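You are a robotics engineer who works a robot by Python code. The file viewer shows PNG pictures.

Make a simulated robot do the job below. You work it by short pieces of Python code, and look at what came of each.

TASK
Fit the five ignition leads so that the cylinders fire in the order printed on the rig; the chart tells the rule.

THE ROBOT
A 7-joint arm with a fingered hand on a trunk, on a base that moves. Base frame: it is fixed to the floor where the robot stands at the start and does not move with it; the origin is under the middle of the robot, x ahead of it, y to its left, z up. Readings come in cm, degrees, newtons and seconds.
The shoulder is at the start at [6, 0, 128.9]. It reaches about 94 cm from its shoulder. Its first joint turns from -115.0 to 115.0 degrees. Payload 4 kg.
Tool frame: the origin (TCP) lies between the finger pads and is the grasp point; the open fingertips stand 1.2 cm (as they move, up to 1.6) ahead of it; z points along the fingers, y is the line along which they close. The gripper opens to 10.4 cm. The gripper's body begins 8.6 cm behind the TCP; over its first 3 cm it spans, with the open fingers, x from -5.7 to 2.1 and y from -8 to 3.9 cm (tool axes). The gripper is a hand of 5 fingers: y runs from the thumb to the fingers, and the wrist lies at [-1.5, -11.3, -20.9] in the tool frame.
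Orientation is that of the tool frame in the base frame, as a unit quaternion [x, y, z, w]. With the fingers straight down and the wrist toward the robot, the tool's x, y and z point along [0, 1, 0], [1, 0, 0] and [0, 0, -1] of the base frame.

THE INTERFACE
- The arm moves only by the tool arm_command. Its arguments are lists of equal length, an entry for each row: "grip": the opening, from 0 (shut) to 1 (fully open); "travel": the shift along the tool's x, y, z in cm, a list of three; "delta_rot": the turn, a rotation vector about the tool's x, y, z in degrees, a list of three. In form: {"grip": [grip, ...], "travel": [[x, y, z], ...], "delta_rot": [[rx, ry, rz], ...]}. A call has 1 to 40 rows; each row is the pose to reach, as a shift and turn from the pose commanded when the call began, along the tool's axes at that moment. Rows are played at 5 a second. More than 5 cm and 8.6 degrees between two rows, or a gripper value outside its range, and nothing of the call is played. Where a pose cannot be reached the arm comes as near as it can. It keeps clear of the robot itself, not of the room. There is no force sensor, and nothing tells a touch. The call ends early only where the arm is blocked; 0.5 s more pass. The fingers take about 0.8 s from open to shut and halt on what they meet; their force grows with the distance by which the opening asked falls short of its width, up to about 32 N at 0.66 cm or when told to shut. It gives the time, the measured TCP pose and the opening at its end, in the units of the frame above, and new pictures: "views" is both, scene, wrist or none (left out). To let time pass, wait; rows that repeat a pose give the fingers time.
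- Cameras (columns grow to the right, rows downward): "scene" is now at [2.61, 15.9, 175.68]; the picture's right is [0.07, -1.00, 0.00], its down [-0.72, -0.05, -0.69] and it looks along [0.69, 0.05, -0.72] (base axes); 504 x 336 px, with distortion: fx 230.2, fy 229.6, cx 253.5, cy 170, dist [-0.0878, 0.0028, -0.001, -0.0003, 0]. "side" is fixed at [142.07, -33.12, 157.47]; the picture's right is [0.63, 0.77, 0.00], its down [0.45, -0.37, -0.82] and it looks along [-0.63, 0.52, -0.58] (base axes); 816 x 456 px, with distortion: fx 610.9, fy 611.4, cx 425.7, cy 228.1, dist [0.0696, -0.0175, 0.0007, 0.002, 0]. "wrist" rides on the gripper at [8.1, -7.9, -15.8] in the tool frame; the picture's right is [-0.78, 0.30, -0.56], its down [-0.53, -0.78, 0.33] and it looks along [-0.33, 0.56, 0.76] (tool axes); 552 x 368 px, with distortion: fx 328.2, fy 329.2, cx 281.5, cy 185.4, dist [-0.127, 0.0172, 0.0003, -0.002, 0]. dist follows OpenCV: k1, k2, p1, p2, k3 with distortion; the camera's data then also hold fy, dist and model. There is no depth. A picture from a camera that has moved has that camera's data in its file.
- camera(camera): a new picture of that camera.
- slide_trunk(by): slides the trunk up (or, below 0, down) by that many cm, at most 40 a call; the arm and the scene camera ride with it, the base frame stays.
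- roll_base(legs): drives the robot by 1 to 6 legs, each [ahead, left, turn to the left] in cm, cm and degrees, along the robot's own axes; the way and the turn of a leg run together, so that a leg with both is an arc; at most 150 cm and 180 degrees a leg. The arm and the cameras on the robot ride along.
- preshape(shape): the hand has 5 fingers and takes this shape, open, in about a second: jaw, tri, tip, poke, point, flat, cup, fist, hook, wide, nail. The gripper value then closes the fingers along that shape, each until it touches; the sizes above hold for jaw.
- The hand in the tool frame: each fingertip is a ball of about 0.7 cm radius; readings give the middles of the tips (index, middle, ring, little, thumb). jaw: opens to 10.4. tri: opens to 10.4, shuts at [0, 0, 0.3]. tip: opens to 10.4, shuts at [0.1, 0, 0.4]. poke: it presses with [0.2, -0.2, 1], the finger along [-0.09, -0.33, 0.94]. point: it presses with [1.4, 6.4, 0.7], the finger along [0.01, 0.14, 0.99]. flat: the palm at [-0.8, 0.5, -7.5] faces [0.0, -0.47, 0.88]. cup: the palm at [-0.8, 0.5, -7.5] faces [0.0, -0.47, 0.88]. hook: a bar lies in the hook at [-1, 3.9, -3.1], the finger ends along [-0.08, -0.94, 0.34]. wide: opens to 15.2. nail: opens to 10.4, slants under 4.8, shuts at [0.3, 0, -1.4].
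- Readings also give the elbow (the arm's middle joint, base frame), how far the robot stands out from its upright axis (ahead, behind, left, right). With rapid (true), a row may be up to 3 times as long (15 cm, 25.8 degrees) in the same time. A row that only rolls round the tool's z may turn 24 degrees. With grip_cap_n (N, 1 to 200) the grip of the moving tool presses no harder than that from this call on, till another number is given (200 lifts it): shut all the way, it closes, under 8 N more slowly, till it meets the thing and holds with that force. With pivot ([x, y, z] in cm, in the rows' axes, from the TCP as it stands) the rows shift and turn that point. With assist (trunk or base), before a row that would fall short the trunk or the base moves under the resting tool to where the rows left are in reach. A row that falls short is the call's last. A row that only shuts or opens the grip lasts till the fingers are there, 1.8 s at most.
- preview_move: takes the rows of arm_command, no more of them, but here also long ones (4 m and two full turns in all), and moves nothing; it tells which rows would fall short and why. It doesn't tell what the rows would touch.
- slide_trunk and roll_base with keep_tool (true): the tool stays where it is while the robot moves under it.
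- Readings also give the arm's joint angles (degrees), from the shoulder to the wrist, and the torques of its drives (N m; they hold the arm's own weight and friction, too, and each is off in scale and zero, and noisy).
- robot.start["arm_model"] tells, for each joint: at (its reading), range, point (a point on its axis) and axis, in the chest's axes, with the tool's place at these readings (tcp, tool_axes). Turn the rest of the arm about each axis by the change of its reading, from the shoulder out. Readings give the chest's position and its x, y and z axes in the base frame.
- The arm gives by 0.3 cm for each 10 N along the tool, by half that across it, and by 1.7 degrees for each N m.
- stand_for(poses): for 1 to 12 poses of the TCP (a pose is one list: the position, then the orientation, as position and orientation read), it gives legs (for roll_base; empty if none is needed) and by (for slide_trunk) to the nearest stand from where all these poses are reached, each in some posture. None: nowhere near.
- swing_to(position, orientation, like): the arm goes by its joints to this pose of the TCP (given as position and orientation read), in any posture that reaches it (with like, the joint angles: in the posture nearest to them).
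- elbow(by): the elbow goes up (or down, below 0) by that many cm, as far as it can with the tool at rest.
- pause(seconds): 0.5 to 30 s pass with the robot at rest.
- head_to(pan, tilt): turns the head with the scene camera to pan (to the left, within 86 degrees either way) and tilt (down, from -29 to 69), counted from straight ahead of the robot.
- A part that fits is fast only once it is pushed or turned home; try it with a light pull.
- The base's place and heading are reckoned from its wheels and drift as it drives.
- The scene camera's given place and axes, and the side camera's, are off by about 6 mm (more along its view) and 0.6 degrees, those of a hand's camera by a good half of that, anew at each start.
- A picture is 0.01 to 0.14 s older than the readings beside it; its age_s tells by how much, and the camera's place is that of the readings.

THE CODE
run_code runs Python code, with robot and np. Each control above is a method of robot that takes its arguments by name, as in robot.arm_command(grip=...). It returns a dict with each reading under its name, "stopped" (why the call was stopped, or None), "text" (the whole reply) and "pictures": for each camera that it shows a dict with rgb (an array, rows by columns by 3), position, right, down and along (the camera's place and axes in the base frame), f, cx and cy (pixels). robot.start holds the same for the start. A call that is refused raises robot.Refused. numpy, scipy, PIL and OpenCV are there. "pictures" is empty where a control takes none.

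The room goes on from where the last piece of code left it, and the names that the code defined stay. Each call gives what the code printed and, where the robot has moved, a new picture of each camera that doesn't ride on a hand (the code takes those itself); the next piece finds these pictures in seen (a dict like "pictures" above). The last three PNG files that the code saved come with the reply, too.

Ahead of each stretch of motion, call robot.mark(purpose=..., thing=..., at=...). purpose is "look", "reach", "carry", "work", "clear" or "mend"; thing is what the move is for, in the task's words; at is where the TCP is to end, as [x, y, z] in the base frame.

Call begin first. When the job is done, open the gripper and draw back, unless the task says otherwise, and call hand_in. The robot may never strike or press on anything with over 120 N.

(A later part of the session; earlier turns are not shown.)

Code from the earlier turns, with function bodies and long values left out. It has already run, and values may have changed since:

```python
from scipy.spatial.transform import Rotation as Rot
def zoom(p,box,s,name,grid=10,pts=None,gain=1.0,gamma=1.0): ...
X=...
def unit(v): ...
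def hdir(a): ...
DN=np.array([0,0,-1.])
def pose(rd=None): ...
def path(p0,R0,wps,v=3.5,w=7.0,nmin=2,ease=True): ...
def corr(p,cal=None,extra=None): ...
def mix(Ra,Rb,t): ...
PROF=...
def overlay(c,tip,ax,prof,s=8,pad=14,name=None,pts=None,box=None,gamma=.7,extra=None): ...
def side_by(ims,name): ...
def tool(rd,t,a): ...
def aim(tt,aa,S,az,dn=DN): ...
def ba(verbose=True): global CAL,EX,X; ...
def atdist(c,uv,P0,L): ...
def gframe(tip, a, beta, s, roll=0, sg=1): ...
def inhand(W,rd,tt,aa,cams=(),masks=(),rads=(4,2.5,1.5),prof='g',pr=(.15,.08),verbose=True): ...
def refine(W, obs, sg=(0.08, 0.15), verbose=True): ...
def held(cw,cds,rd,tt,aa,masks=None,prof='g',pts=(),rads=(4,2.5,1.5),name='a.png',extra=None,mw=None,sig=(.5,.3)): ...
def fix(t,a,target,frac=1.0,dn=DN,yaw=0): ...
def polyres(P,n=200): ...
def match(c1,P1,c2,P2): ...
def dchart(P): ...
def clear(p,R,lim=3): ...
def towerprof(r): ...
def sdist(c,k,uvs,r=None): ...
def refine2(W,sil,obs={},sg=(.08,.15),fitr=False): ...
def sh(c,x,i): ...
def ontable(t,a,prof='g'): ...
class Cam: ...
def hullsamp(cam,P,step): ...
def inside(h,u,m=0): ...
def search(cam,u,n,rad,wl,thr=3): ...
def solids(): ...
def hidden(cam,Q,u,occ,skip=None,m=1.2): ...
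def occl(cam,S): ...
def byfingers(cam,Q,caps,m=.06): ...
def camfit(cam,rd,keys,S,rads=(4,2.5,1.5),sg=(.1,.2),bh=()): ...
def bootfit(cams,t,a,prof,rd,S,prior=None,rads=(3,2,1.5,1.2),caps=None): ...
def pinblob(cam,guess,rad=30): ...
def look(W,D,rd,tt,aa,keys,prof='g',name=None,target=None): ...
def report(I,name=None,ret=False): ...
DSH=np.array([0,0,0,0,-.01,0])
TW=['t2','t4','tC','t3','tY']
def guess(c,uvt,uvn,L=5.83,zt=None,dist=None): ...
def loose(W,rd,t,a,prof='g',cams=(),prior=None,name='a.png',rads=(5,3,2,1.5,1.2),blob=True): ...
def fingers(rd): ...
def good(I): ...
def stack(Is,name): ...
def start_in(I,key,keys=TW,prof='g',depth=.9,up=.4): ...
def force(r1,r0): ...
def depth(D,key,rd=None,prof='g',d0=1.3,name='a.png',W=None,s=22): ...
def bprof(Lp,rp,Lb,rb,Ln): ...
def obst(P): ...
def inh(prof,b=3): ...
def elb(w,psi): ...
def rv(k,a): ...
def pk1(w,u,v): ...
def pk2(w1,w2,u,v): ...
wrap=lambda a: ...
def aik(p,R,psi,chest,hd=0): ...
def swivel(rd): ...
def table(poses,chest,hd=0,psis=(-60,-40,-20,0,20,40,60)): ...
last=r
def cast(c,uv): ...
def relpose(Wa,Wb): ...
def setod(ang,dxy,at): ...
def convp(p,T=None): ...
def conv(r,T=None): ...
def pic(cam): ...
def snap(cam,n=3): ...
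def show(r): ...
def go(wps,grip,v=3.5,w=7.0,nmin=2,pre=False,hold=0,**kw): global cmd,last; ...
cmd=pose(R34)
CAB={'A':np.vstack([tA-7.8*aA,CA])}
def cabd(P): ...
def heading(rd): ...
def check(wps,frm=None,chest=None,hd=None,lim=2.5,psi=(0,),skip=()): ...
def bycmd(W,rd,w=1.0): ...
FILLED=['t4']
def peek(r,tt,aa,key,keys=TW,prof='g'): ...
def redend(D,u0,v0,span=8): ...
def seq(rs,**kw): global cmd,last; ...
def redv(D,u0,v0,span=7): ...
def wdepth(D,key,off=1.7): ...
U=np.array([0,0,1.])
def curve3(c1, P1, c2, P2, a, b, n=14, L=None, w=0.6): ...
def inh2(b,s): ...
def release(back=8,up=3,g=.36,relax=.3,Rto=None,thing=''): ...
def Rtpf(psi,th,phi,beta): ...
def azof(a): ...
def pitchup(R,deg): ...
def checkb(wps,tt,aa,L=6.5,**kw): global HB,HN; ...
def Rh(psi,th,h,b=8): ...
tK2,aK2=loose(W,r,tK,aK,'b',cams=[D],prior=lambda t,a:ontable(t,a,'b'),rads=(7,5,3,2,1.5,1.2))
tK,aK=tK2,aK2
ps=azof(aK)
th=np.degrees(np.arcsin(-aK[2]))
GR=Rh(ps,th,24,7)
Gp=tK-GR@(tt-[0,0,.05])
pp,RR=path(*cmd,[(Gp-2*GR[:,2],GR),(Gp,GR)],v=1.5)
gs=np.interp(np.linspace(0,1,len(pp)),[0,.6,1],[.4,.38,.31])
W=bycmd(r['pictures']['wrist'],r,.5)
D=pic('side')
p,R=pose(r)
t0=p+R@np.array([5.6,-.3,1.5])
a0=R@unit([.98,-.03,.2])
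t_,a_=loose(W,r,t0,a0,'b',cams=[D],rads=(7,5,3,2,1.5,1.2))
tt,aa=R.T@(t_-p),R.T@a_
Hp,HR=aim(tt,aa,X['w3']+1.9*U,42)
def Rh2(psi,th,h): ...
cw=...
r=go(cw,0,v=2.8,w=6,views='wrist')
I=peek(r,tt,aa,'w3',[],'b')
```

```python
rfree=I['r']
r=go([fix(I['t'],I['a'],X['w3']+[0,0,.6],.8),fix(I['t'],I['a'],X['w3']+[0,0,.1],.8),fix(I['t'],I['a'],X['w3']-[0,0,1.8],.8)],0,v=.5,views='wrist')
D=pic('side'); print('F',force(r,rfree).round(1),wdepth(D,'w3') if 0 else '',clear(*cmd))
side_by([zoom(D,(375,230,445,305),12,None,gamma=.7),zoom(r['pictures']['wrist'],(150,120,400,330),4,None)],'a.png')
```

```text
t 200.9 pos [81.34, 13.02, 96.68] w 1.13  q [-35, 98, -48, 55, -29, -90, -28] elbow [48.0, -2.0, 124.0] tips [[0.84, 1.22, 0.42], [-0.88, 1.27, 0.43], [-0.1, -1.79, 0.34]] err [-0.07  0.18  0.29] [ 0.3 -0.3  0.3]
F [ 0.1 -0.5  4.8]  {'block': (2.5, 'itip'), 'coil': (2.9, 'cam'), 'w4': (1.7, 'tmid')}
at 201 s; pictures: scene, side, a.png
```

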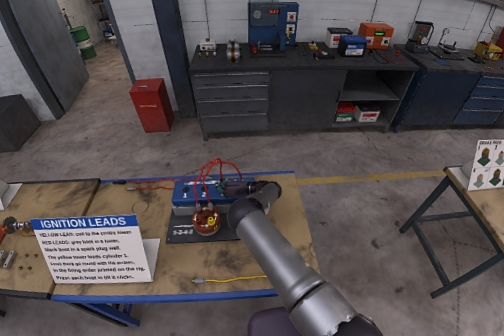

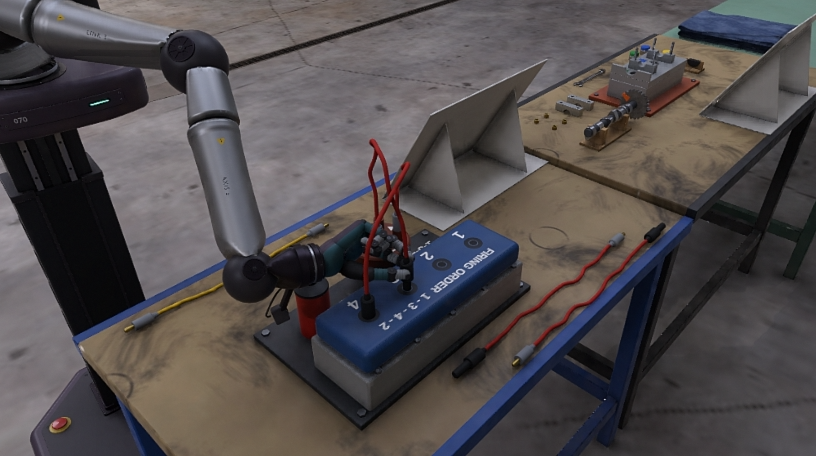

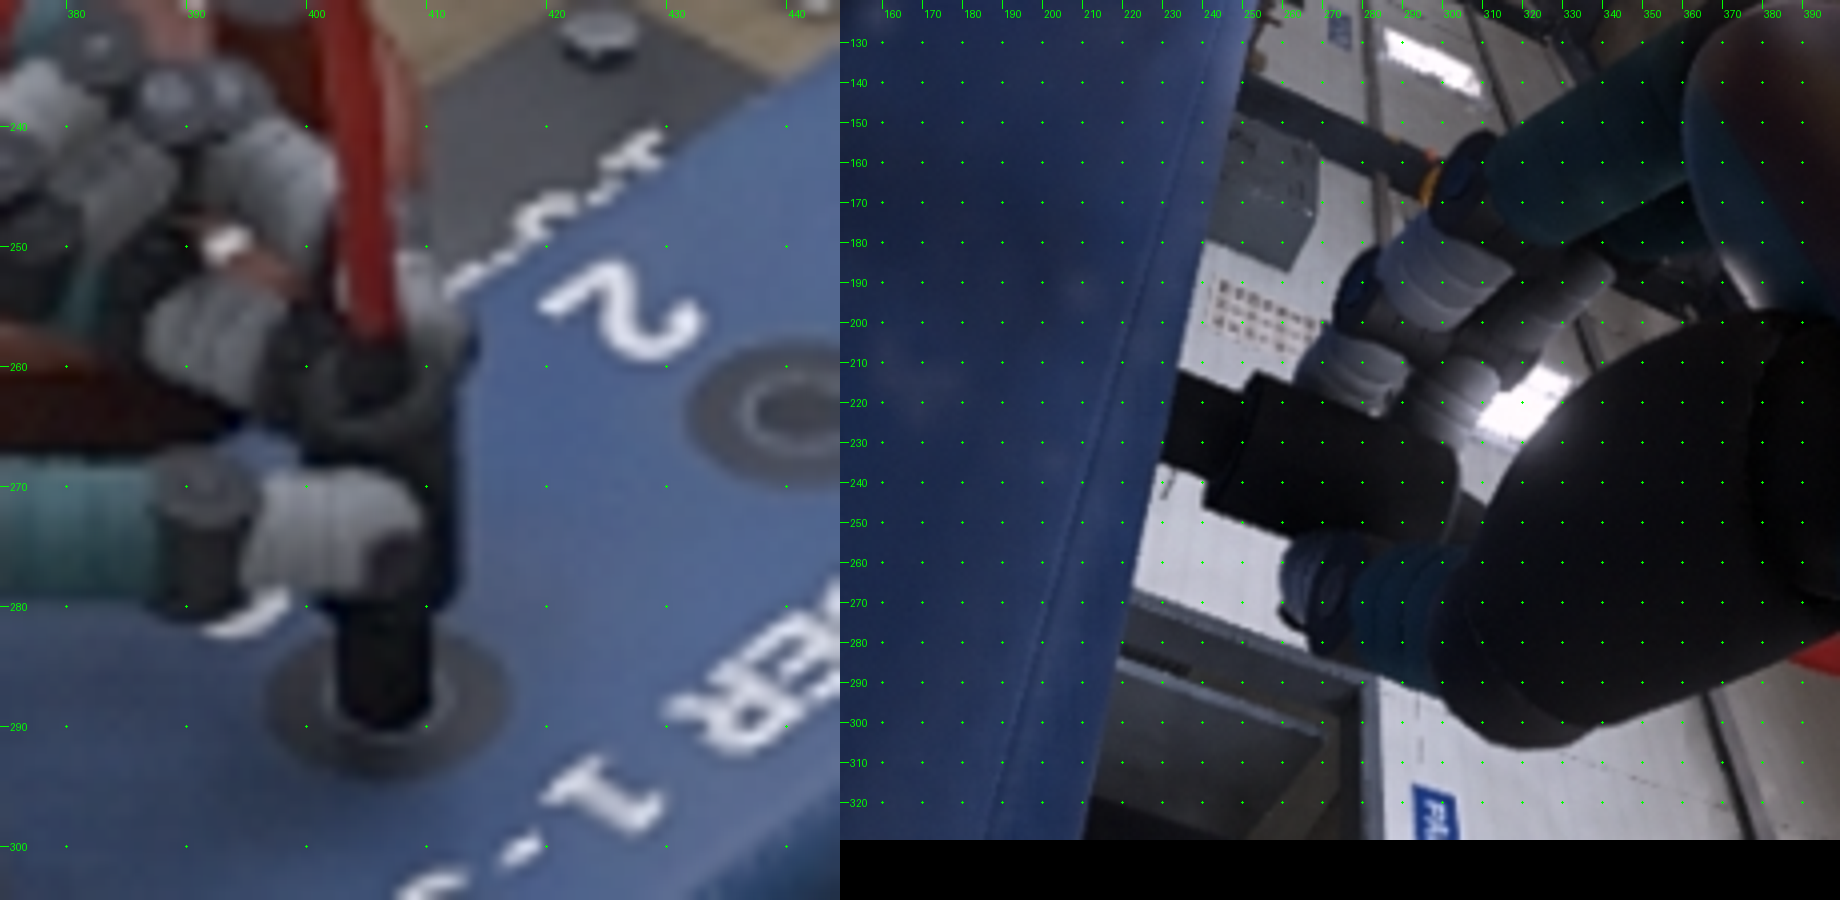

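```python
p,R=cmd
robot.mark(purpose='work',thing="press the black boot home in well 3",at=(p-2.3*U).round(1).tolist())
r=go([(p+[0,.05,-3.1],R)],0,v=.6,grip_cap_n=20)
D=pic('side'); print('F',force(r,rfree).round(1),wdepth(D,'w3'),wdepth(D,'w4'),clear(*pose(r)))
zoom(D,(345,245,445,330),10,'a.png',gamma=.6)
```

```text
t 202.9 pos [81.37, 13.04, 94.29] w 1.19  q [-33, 101, -47, 50, -28, -88, -29] elbow [48.0, -3.0, 121.0] tips [[0.72, 1.19, 0.42], [-1.01, 1.27, 0.27], [-0.59, -1.7, 0.23]] err [-0.04  0.15  1.  ] [ 0.9 -0.7  0.2]
F [-0.7 -1.1 15. ] (np.float64(3.15), np.float64(267.02)) (np.float64(3.29), np.float64(293.54)) {'block': (0.4, 'itip'), 'coil': (2.7, 'cam'), 'coilT': (2.5, 'heel'), 'w4': (1.9, 'tmid')}
at 203 s; pictures: scene, side, a.png
```

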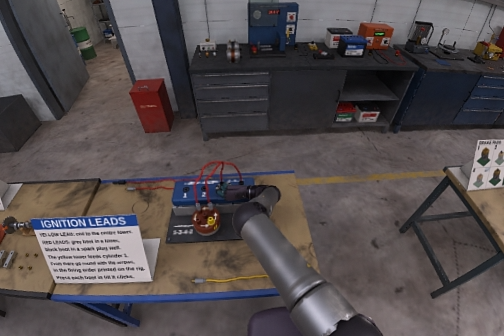

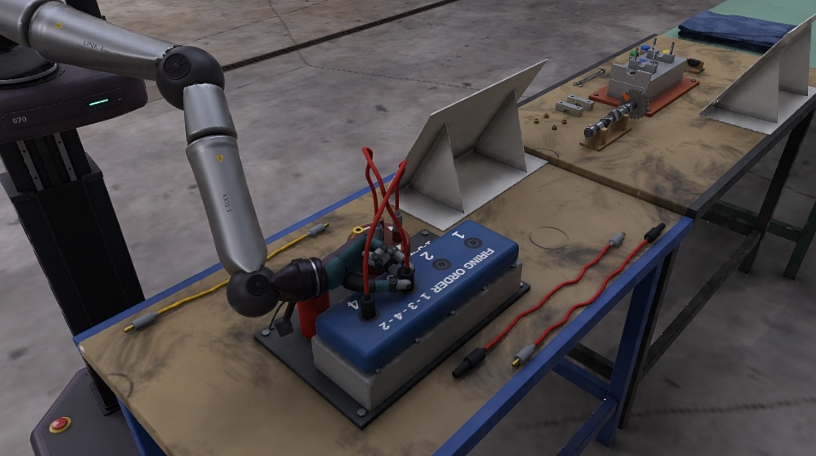

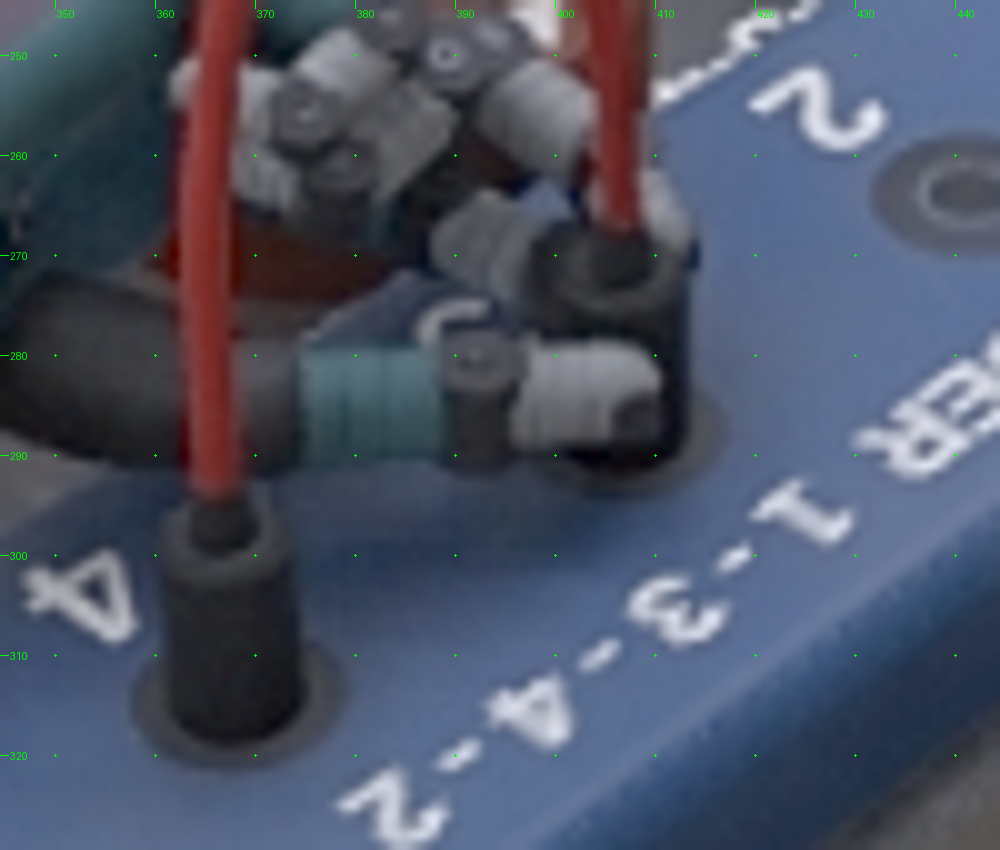

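```python
D=snap('side',6); c=Cam(corr(D,None,DSH)); g=D['rgb'].astype(float).mean(2)
from scipy.ndimage import map_coordinates
def wprof(D,k):
    c=Cam(corr(D,None,DSH)); g=D['rgb'].astype(float); d=unit(np.r_[(c.p-X[k])[:2],0]); rr=np.arange(0,2.2,.1); out=[]
    for an in (-15,0,15):
        dd=Rot.from_euler('z',an,degrees=True).apply(d); uv=c.pr(X[k]+rr[:,None]*dd); out.append(map_coordinates(g[...,2],[uv[:,1],uv[:,0]],order=1))
    return np.mean(out,0).round(0).astype(int)
for k in ('w4','w3','w2'): print(k,wprof(D,k))
print(wdepth(D,'w3'),wdepth(D,'w4'))
side_by([overlay(c.out(),X[k]-3.5*U,DN,PROF['b'],s=18,pad=8,gamma=.55) for k in ('w4','w3')],'a.png')
```

```text
w4 [10  9  9  9  9  8  8  8  7  7 10 16 24 29 33 36 41 51 62 69 74 77]
w3 [19 18 14 10  7  5  4  4  4  5  8 11 15 18 21 22 25 31 38 43 46 49]
w2 [ 46  46  47  47  53  58  65  70  74  74  69  64  63  64  65  71  77  84
  92 100 105 107]
(np.float64(3.16), np.float64(267.08)) (np.float64(3.28), np.float64(293.5))
at 203 s; pictures: a.png
```

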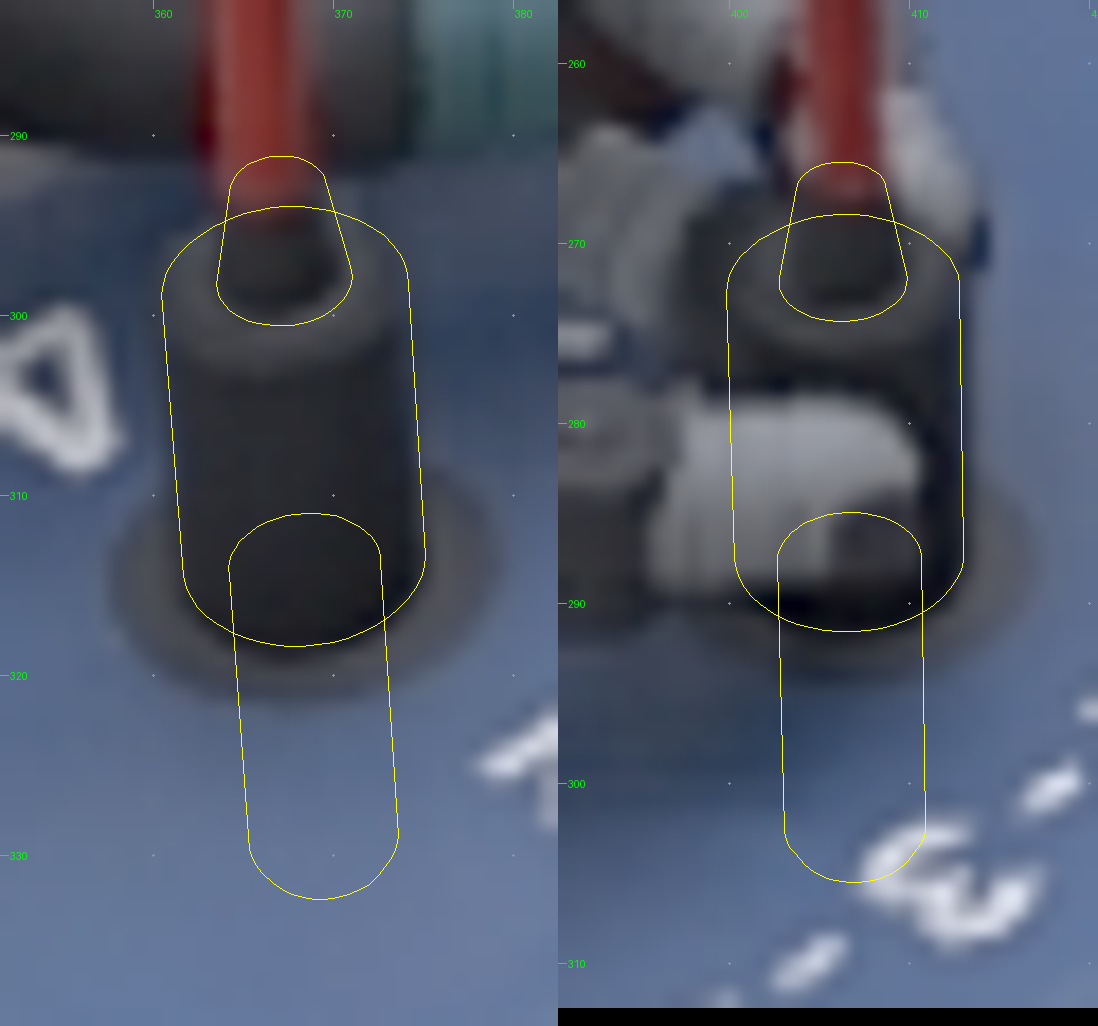

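```python
p,R=cmd
robot.mark(purpose='work',thing="light pull on the black boot in well 3",at=(p+1.6*U).round(1).tolist())
r=go([(p+1.95*U,R)],0,v=.6,grip_cap_n=12)
D=snap('side',3); Sc=snap('scene'); print('F',force(r,rfree).round(1),wdepth(D,'w3'),wprof(D,'w3'))
side_by([zoom(D,(335,135,440,330),5,None),zoom(Sc,(165,145,275,245),9,None)],'a.png')
```

```text
t 204.6 pos [81.51, 12.81, 94.66] w 1.26  q [-35, 100, -49, 53, -28, -89, -28] elbow [48.0, -2.0, 122.0] tips [[0.83, 1.26, 0.39], [-0.9, 1.41, 0.33], [0.06, -1.75, 0.26]] err [ 0.1  -0.08 -0.58] [-0.2  0.3  0.1]
F [-0.2 -0.8 -9.4] (np.float64(3.36), np.float64(268.05)) [19 18 17 16 13  8  4  3  3  3  5  7 11 16 19 22 25 31 38 42 46 48]
at 205 s; pictures: scene, side, a.png
```

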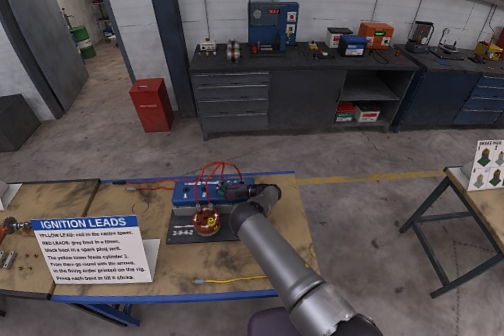

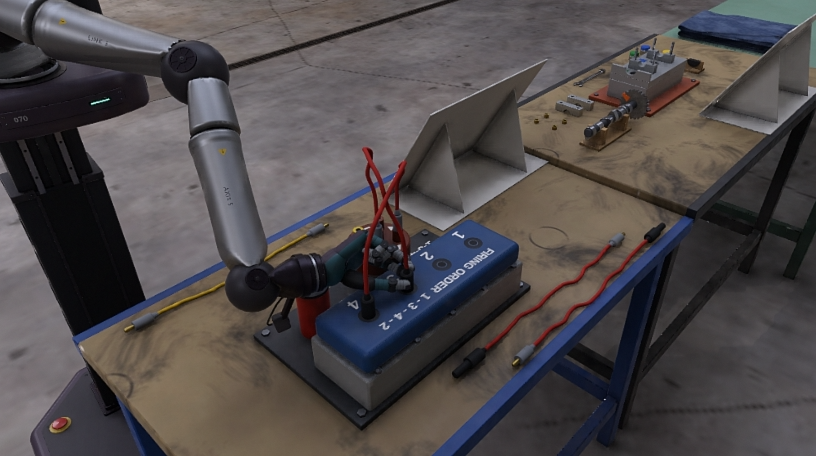

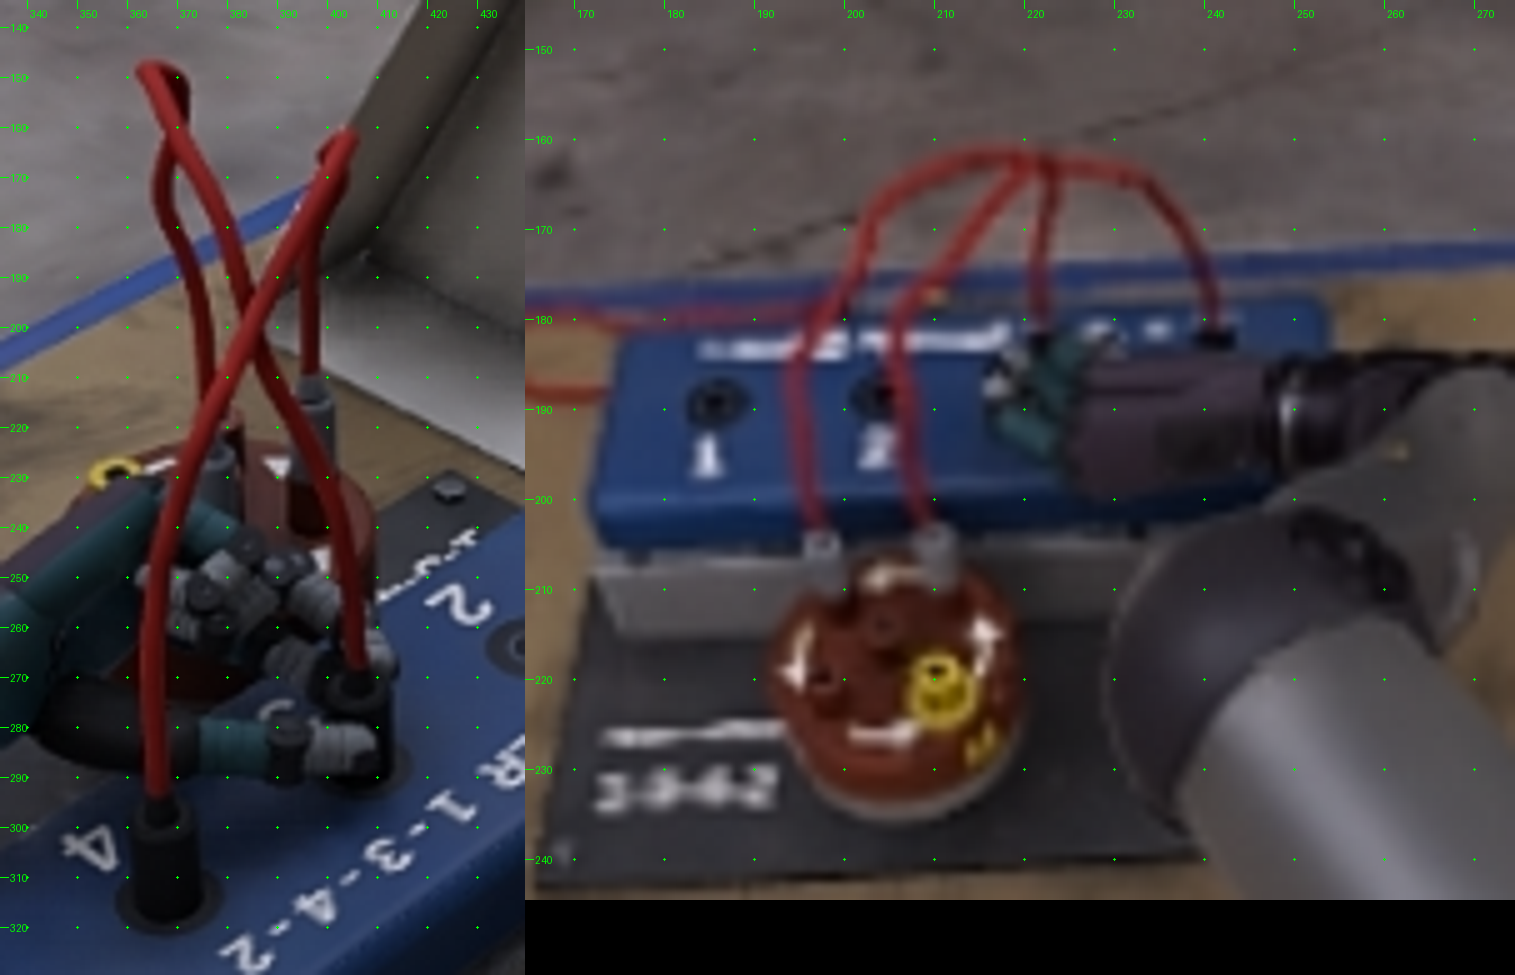

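```python
FILLED.append('w3')
cD=corr(D,None,DSH); cS=corr(Sc)
CAB['A']=curve3(cD,[(396.5,210),(396.5,195),(397,182),(401,172),(400,166),(403.5,162),(398,176),(390,188),(380,207),(370,230),(365,255),(364.5,275),(366,293)],cS,[(197,203),(195.5,196),(194.5,185),(198,179),(201,174),(204,167),(211,163),(218,161.5),(226,163),(233,164.5),(237,170),(240.5,177),(241.5,182)],X['t4']+4.3*U,X['w4']+4.3*U,n=16)
CAB['B']=curve3(cD,[(376.5,221),(375.5,205),(372,188),(367,173),(368,162),(371,152),(364,148),(370,160),(378,178),(384,197),(392,217),(400,232),(405,250),(406,267)],cS,[(209.5,203),(207,195),(205.5,184),(208,177),(213,171),(218,164.5),(222,162.5),(222.5,168),(221.5,175),(222,181)],X['t3']+4.3*U,X['w3']+4.3*U,n=16)
print(CAB['A'].round(1),CAB['B'].round(1))
aY=hdir(azof(X['Ytip_l']-X['Yneck_l'])); tY_=np.r_[X['Ytip_l'][:2],81.07]; ps=azof(aY); print(ps)
tt,aa=inh2(4,2.9)
for h in (-15,-5,5,15,25): print(h,clear(*aim(tt,aa,X['tC']-1.55*U,h),lim=1.2))
Gp,GR=gframe(tY_,aY,9,3.3)
p,R=cmd; h=unit(np.r_[R[:2,2],0]); pe=p-.5*U-11*h+4.5*U
rw=[(np.array([60,0,102.]),mix(R,GR,.45)),(np.array([47,12,94.]),mix(R,GR,.9)),(Gp+4.5*U,GR)]
check([(p-.5*U-2.5*h+.4*U,R),(pe,mix(R,GR,.06))]+rw+[(Gp,GR)],psi=(-20,0,20))
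```

```text
len 42.4 res 0.2
len 41.6 res 0.09
[[ 68.6  21.2  97.8]
 [ 68.9  21.  100.5]
 [ 69.4  20.9 103.3]
 [ 70.4  20.9 105.9]
 [ 71.5  20.  108.2]
 [ 73.5  18.7 109.7]
 [ 75.5  17.7 111.4]
 [ 77.2  15.8 112.3]
 [ 79.1  13.9 111.7]
 [ 80.8  12.2 110.3]
 [ 80.9   9.4 109.5]
 [ 81.8   7.2 107.9]
 [ 81.9   6.  105.3]
 [ 82.2   5.2 102.5]
 [ 82.6   4.6  99.6]
 [ 83.    4.6  96.7]] [[ 69.3  16.1  97.8]
 [ 69.3  16.2 100.5]
 [ 69.   16.1 103.3]
 [ 68.3  15.7 105.9]
 [ 68.5  15.7 108.7]
 [ 69.8  15.4 111.1]
 [ 71.1  14.  113.1]
 [ 73.1  12.4 114.2]
 [ 75.6  11.4 114.1]
 [ 77.9  11.  112.5]
 [ 79.2  11.  110.1]
 [ 80.2  11.3 107.5]
 [ 81.2  11.9 105. ]
 [ 81.8  12.5 102.3]
 [ 81.9  12.8  99.5]
 [ 81.8  13.   96.7]]
97.87517655976662
-15 {'tY': (0.5, 'tip1'), 't2': (0.4, 'ipip'), 't4': (0.4, 'mtip'), 'tC': (0.1, 'itip')}
-5 {'tY': (0.5, 'tip1'), 't2': (0.1, 'ipip'), 't4': (0.6, 'mtip'), 'tC': (0.1, 'itip')}
5 {'tY': (0.5, 'tip1'), 't2': (-0.3, 'idip'), 't3': (1.0, 'ttip'), 't4': (0.8, 'mtip'), 'tC': (0.1, 'itip')}
15 {'tY': (0.5, 'tip1'), 't2': (-0.3, 'idip'), 't3': (0.8, 'ttip'), 't4': (1.1, 'mtip'), 'tC': (0.1, 'itip')}
25 {'tY': (0.6, 'tmid'), 't2': (-0.3, 'idip'), 't3': (0.5, 'ttip'), 'tC': (0.1, 'itip')}
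27 rows, margin 18 {'table': (-0.2, 'mtip', 26), 'block': (1.2, 'itip', 0), 'coilT': (1.7, 'palm', 1), 'w3': (0.2, 'ttip', 0), 'w4': (2.0, 'tmid', 0), 'cabB': (0.9, 'mtip', 0)}
at 205 s; pictures: none, as the robot has not moved
```

```python
release(back=11,up=4.5,g=.33,relax=.55,Rto=mix(R,GR,.06),thing="second red lead's black boot, seated in well 3")
robot.mark(purpose='reach',thing="yellow lead's left boot",at=Gp.round(1).tolist())
r=go(rw,.36,views='wrist'); W=bycmd(r['pictures']['wrist'],r,.5); D=pic('side')
tB,aB=loose(W,r,tY_,aY,'g',cams=[D],prior=lambda t,a:ontable(t,a,'g')+[a[2]/.04])
```

```text
t 207.3 pos [73.21, 5.66, 99.04] w 3.37  q [-41, 90, -47, 86, -28, -105, -31] elbow [46.0, 1.0, 128.0] tips [[0.89, 2.51, 0.44], [-0.84, 2.41, 0.33], [0.05, -2.5, 0.3]] err [-0.03  0.13 -0.15] [-0.1 -0.   0.1]
t 212.3 pos [43.23, 17.77, 85.71] w 3.71  q [-62, 69, 6, 107, 52, -39, 4] elbow [34.0, 7.0, 141.0] tips [[0.87, 2.6, 0.4], [-0.82, 2.49, 0.3], [-0.06, -2.71, 0.32]] err [-0.16  0.04 -0.13] [ 0.  -0.   0.2]
boot [43.1  21.01 81.17] [-0.129  0.992 -0.013] [(103, 0.99), (42, 0.9)] table 0.12 | in tool [2.47 0.32 4.99] [0.985 0.012 0.17 ] at x=0 [0.   0.29 4.56] s 2.51
at 212 s; pictures: scene, side, a.png
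```

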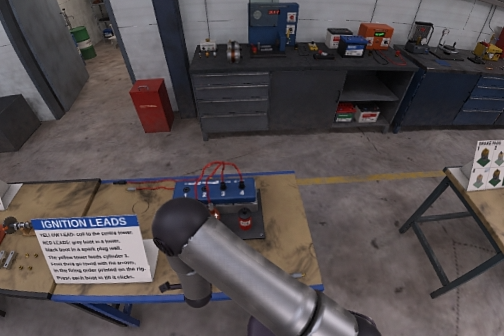

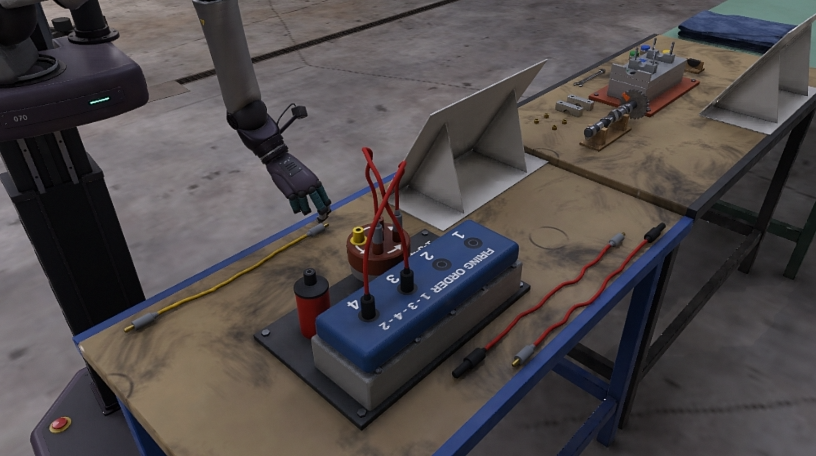

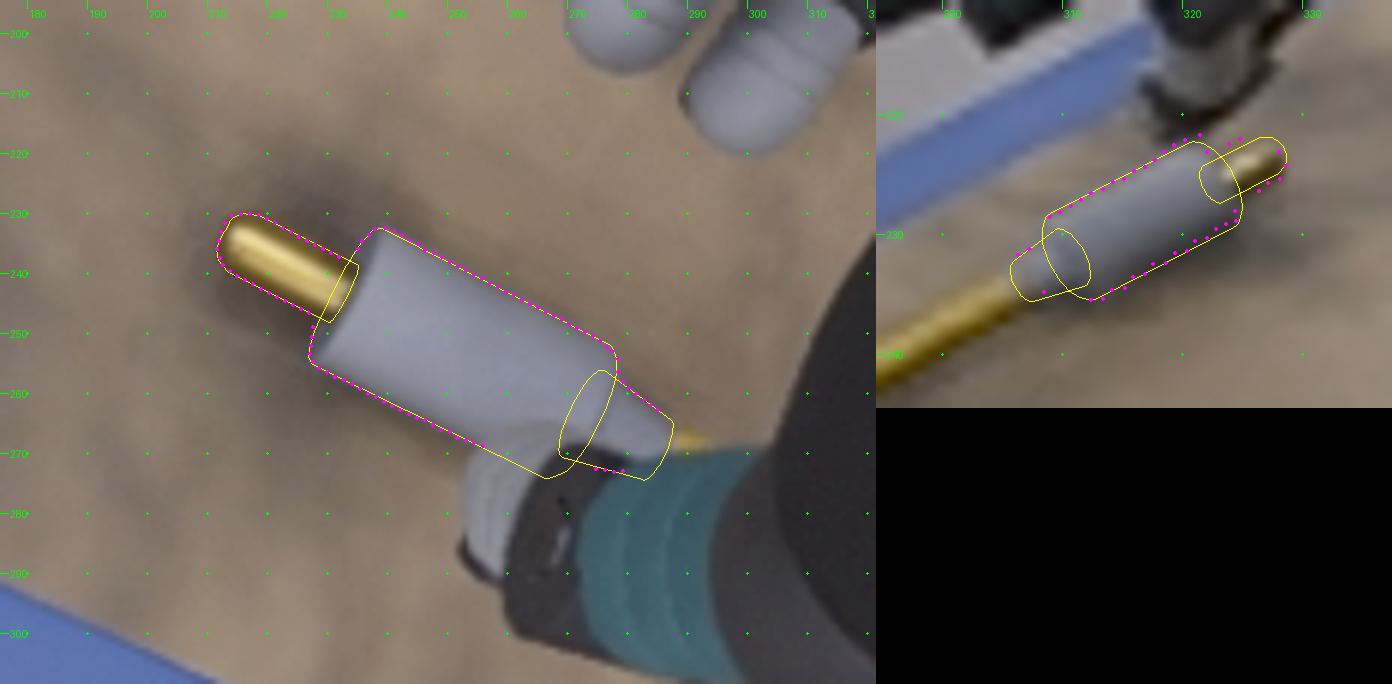

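```python
ps=azof(aB); tB[2]=81.09; B=8
Gp,GR=gframe(tB,hdir(ps),B,3.35); tt,aa=inh2(B-3,3.42); Hp,HR=aim(tt,aa,X['tC']+1.7*U,0)
cw=[(Gp+[0,0,3],Rtpf(ps,-3,8,B)),(Gp+[1.5,0,8],Rtpf(ps-2,-6,35,B)),(Gp+[4.5,0,12.5],Rtpf(ps-4,5,61,B)),(np.array([53,18,97.]),Rtpf(90,32,80,B)),(np.array([59,18.2,100.]),Rtpf(88,62,91,B-1)),(Hp+[-2,0,1.2],Rtpf(88,86,92,B-3)),(Hp,HR)]
checkb(cw,tt,aa,L=4.5,frm=(Gp,GR),psi=(-20,0,20)); go([(Gp,GR)]+cw,.3,pre=True,w=8)
def pick(Gp,GR,t,a,prof='g',g0=.36,g1=.28,cap=16,via=None,prior=None):
    pp,RR=path(*cmd,[(Gp+[0,0,1.6] if via is None else via,GR),(Gp,GR)],v=1.5); gs=np.interp(np.linspace(0,1,len(pp)),[0,.5,1],[g0,g0-.02,g1])
    r=seq([(a_,b,g) for a_,b,g in zip(pp,RR,gs)]+[(Gp,GR,g1),(Gp,GR,g1),(Gp,GR,0)],grip_cap_n=cap,views='wrist'); W=bycmd(r['pictures']['wrist'],r,.5)
    return r,W,loose(W,r,t,a,prof,prior=prior,rads=(8,6,4,3,2,1.5,1.2))
```

```text
25 rows, margin 16 {'table': (0.7, 'body1', 0), 't3': (1.1, 'ttip', 24), 't4': (0.7, 'mtip', 24), 'tC': (1.6, 'stem0', 24), 'cabA': (1.4, 'mtip', 24), 'cabB': (1.8, 'ttip', 24)}
23 rows: every row is in reach
fingertips at the last pose, as now bent (base frame): [[66.6, 20.6, 97.7], [66.6, 20.5, 99.4], [60.9, 17.3, 101.6], [60.4, 17.2, 102.7], [66.5, 15.3, 98.6]]
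at 212 s; pictures: scene, side
```

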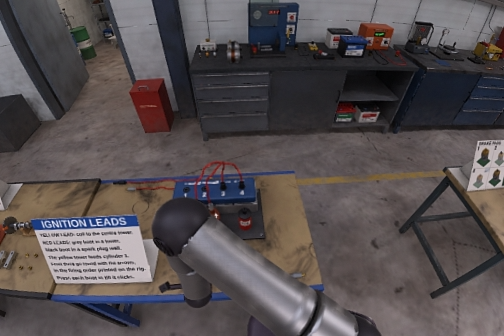

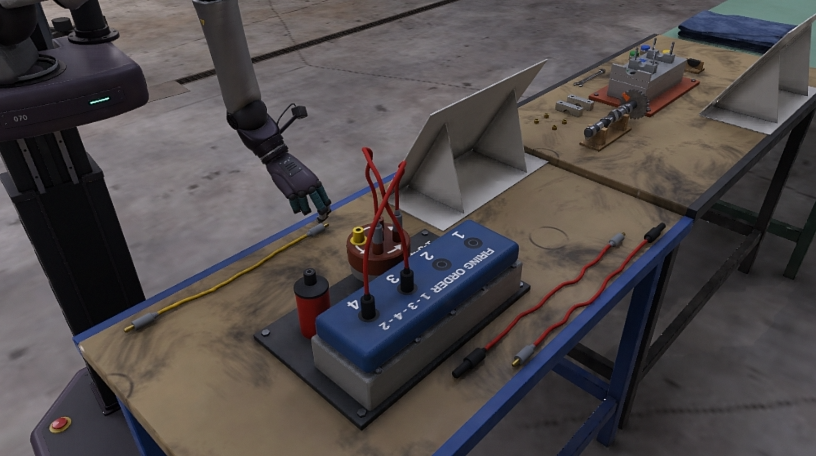

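```python
r,W,(t_,a_)=pick(Gp,GR,tB,aB,prior=lambda t,a:[ontable(t,a,'g')[0]*.3,a[2]/.1])
```

```text
t 214.8 pos [43.5, 17.53, 81.27] w 1.23  q [-63, 76, 5, 101, 52, -40, 4] elbow [35.0, 9.0, 136.0] tips [[0.75, 1.36, 0.41], [-0.94, 1.39, 0.38], [-0.05, -1.3, 0.24]] err [-0.04 -0.12 -0.09] [0.  0.  0.3]
boot [43.13 21.11 81.26] [-0.13   0.991  0.021] [(101, 0.91)] table 0.09 | in tool [3.56 0.12 0.51] [0.993 0.004 0.119] at x=0 [0.   0.1  0.08] s 3.59
at 215 s; pictures: scene, side, a.png
```

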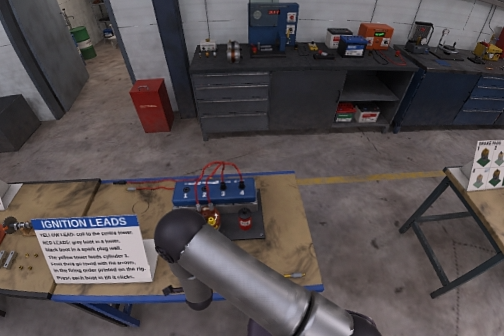

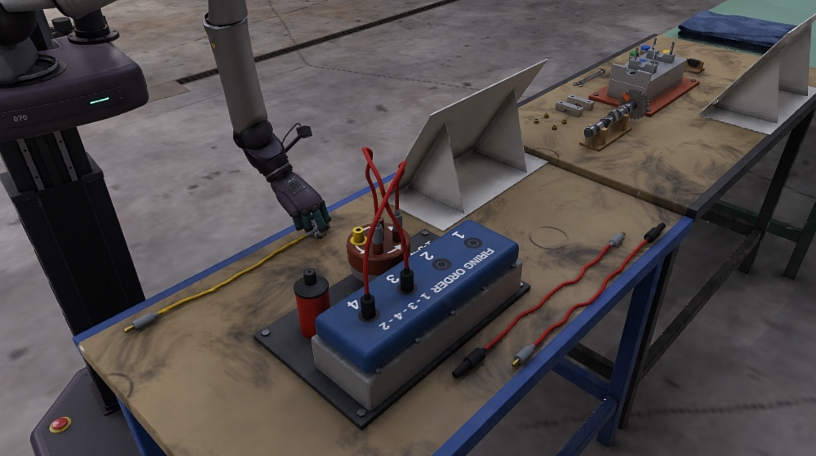

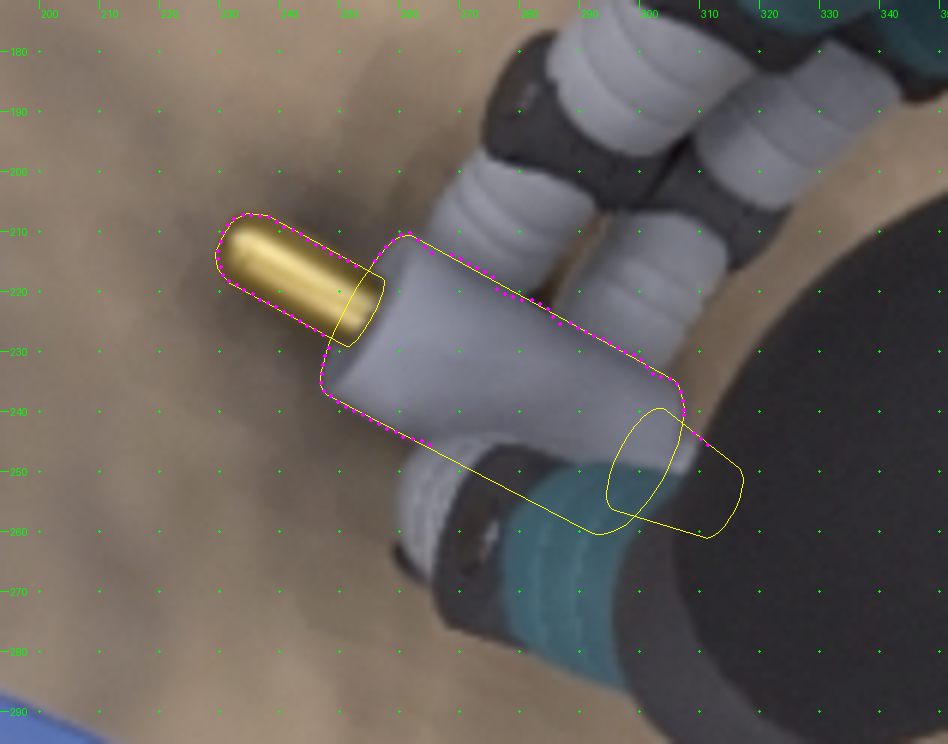

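```python
robot.mark(purpose='carry',thing="yellow lead's left boot into the centre tower",at=(Hp-2.6*U).round(1).tolist())
r=go(cw,0,v=3,w=7,views='wrist'); I=peek(r,tt,aa,'tC',TW,'g'); report(I,'a.png'); print(good(I))
```

```text
t 220.6 pos [66.2, 18.18, 98.47] w 0.01  q [-83, 90, -40, 96, 34, -64, -51] elbow [24.0, 13.0, 129.0] tips [[0.96, 0.49, 0.38], [-1.03, 0.34, 0.31], [0.06, -0.02, 0.21]] err [ 0.03 -0.12 -0.16] [-0.1  0.   0.1]
t 220.6 tip [-0.75 -0.13  1.36] ax [-0.217 -0.06  -0.974] | wrist only [-0.58 -0.07  1.33] [-0.15 -0.03 -0.99] q [(38, 0.71), (15, 0.73)] 
   in tool [ 3.58 -0.14 -0.15] pitch -7.5 yaw -3.4 s 3.6 off [-0.   -0.13  0.04] cam (array([-0.07, -0.14, -0.02, -0.01,  0.04, -0.08]), 134, np.float64(0.46)) dt 0.41
True
at 221 s; pictures: scene, side, a.png
```

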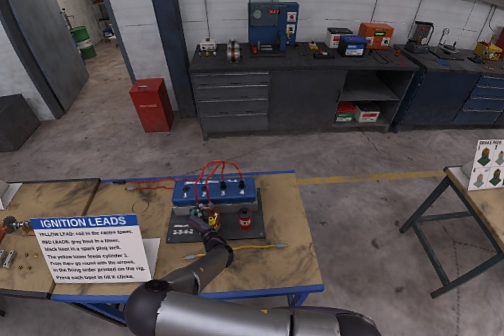

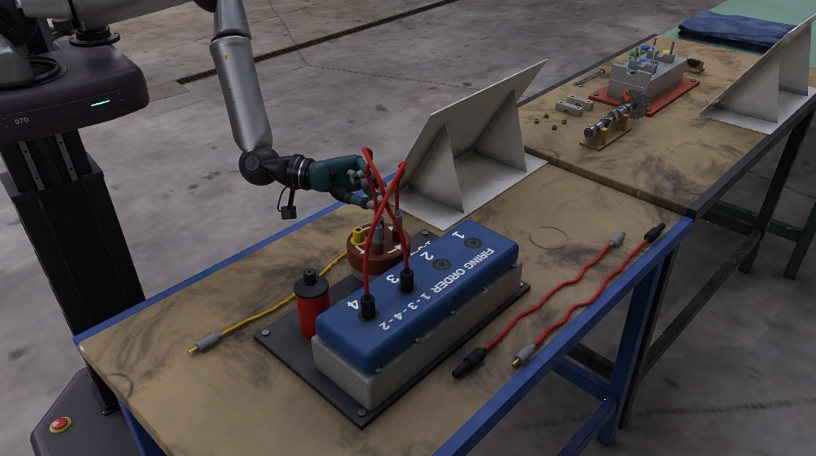

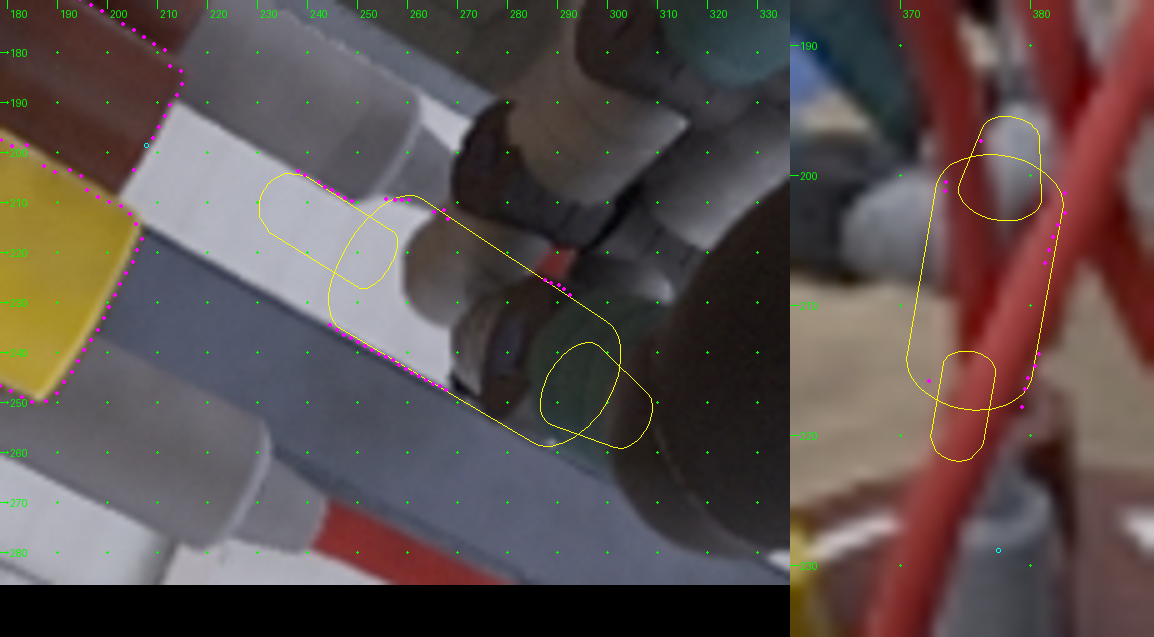

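```python
W=snap('wrist',2); D=snap('side'); Sc=snap('scene'); r=last
side_by([zoom(D,(170,180,420,370),3.5,None),zoom(Sc,(150,190,300,290),6,None)],'b.png'); zoom(W,(0,0,552,368),2,'c.png',grid=20)
print(last['text'])
```

```text
t: 220.6
position: [66.31, 17.9, 98.47]
orientation: [0.0, 0.737, -0.001, 0.675]
gripper_width: 0.01
shape: tri
fingertips: [[0.96, 0.49, 0.38], [-1.03, 0.34, 0.31], [-2.57, -0.65, -6.27], [-3.62, -0.75, -6.77], [0.06, -0.02, 0.21]]
joint angles: [-83.1, 89.6, -40.4, 96.4, 33.5, -64.1, -51.2]
joint torques: [0.71, -14.23, -5.29, 0.01, 0.41, -0.71, 0.01]
elbow: [23.61, 12.98, 128.65]
joints allow a turn about the tool's z of: [330.0, -200.0]
trunk travel left (down, up): [-86.6, 12.4]
robot x, y, heading: [13.21, -21.67, -0.5]
stands out: [54.3, 27.6, 44.6, 27.6]
chest position: [13.37, -21.34, 128.19]
chest axes: [[1.0, -0.0063, -0.0008], [0.0063, 1.0, -0.0024], [0.0008, 0.0024, 1.0]]
head pan, tilt: [4.1, 46.1]
at 221 s; pictures: b.png, c.png
```

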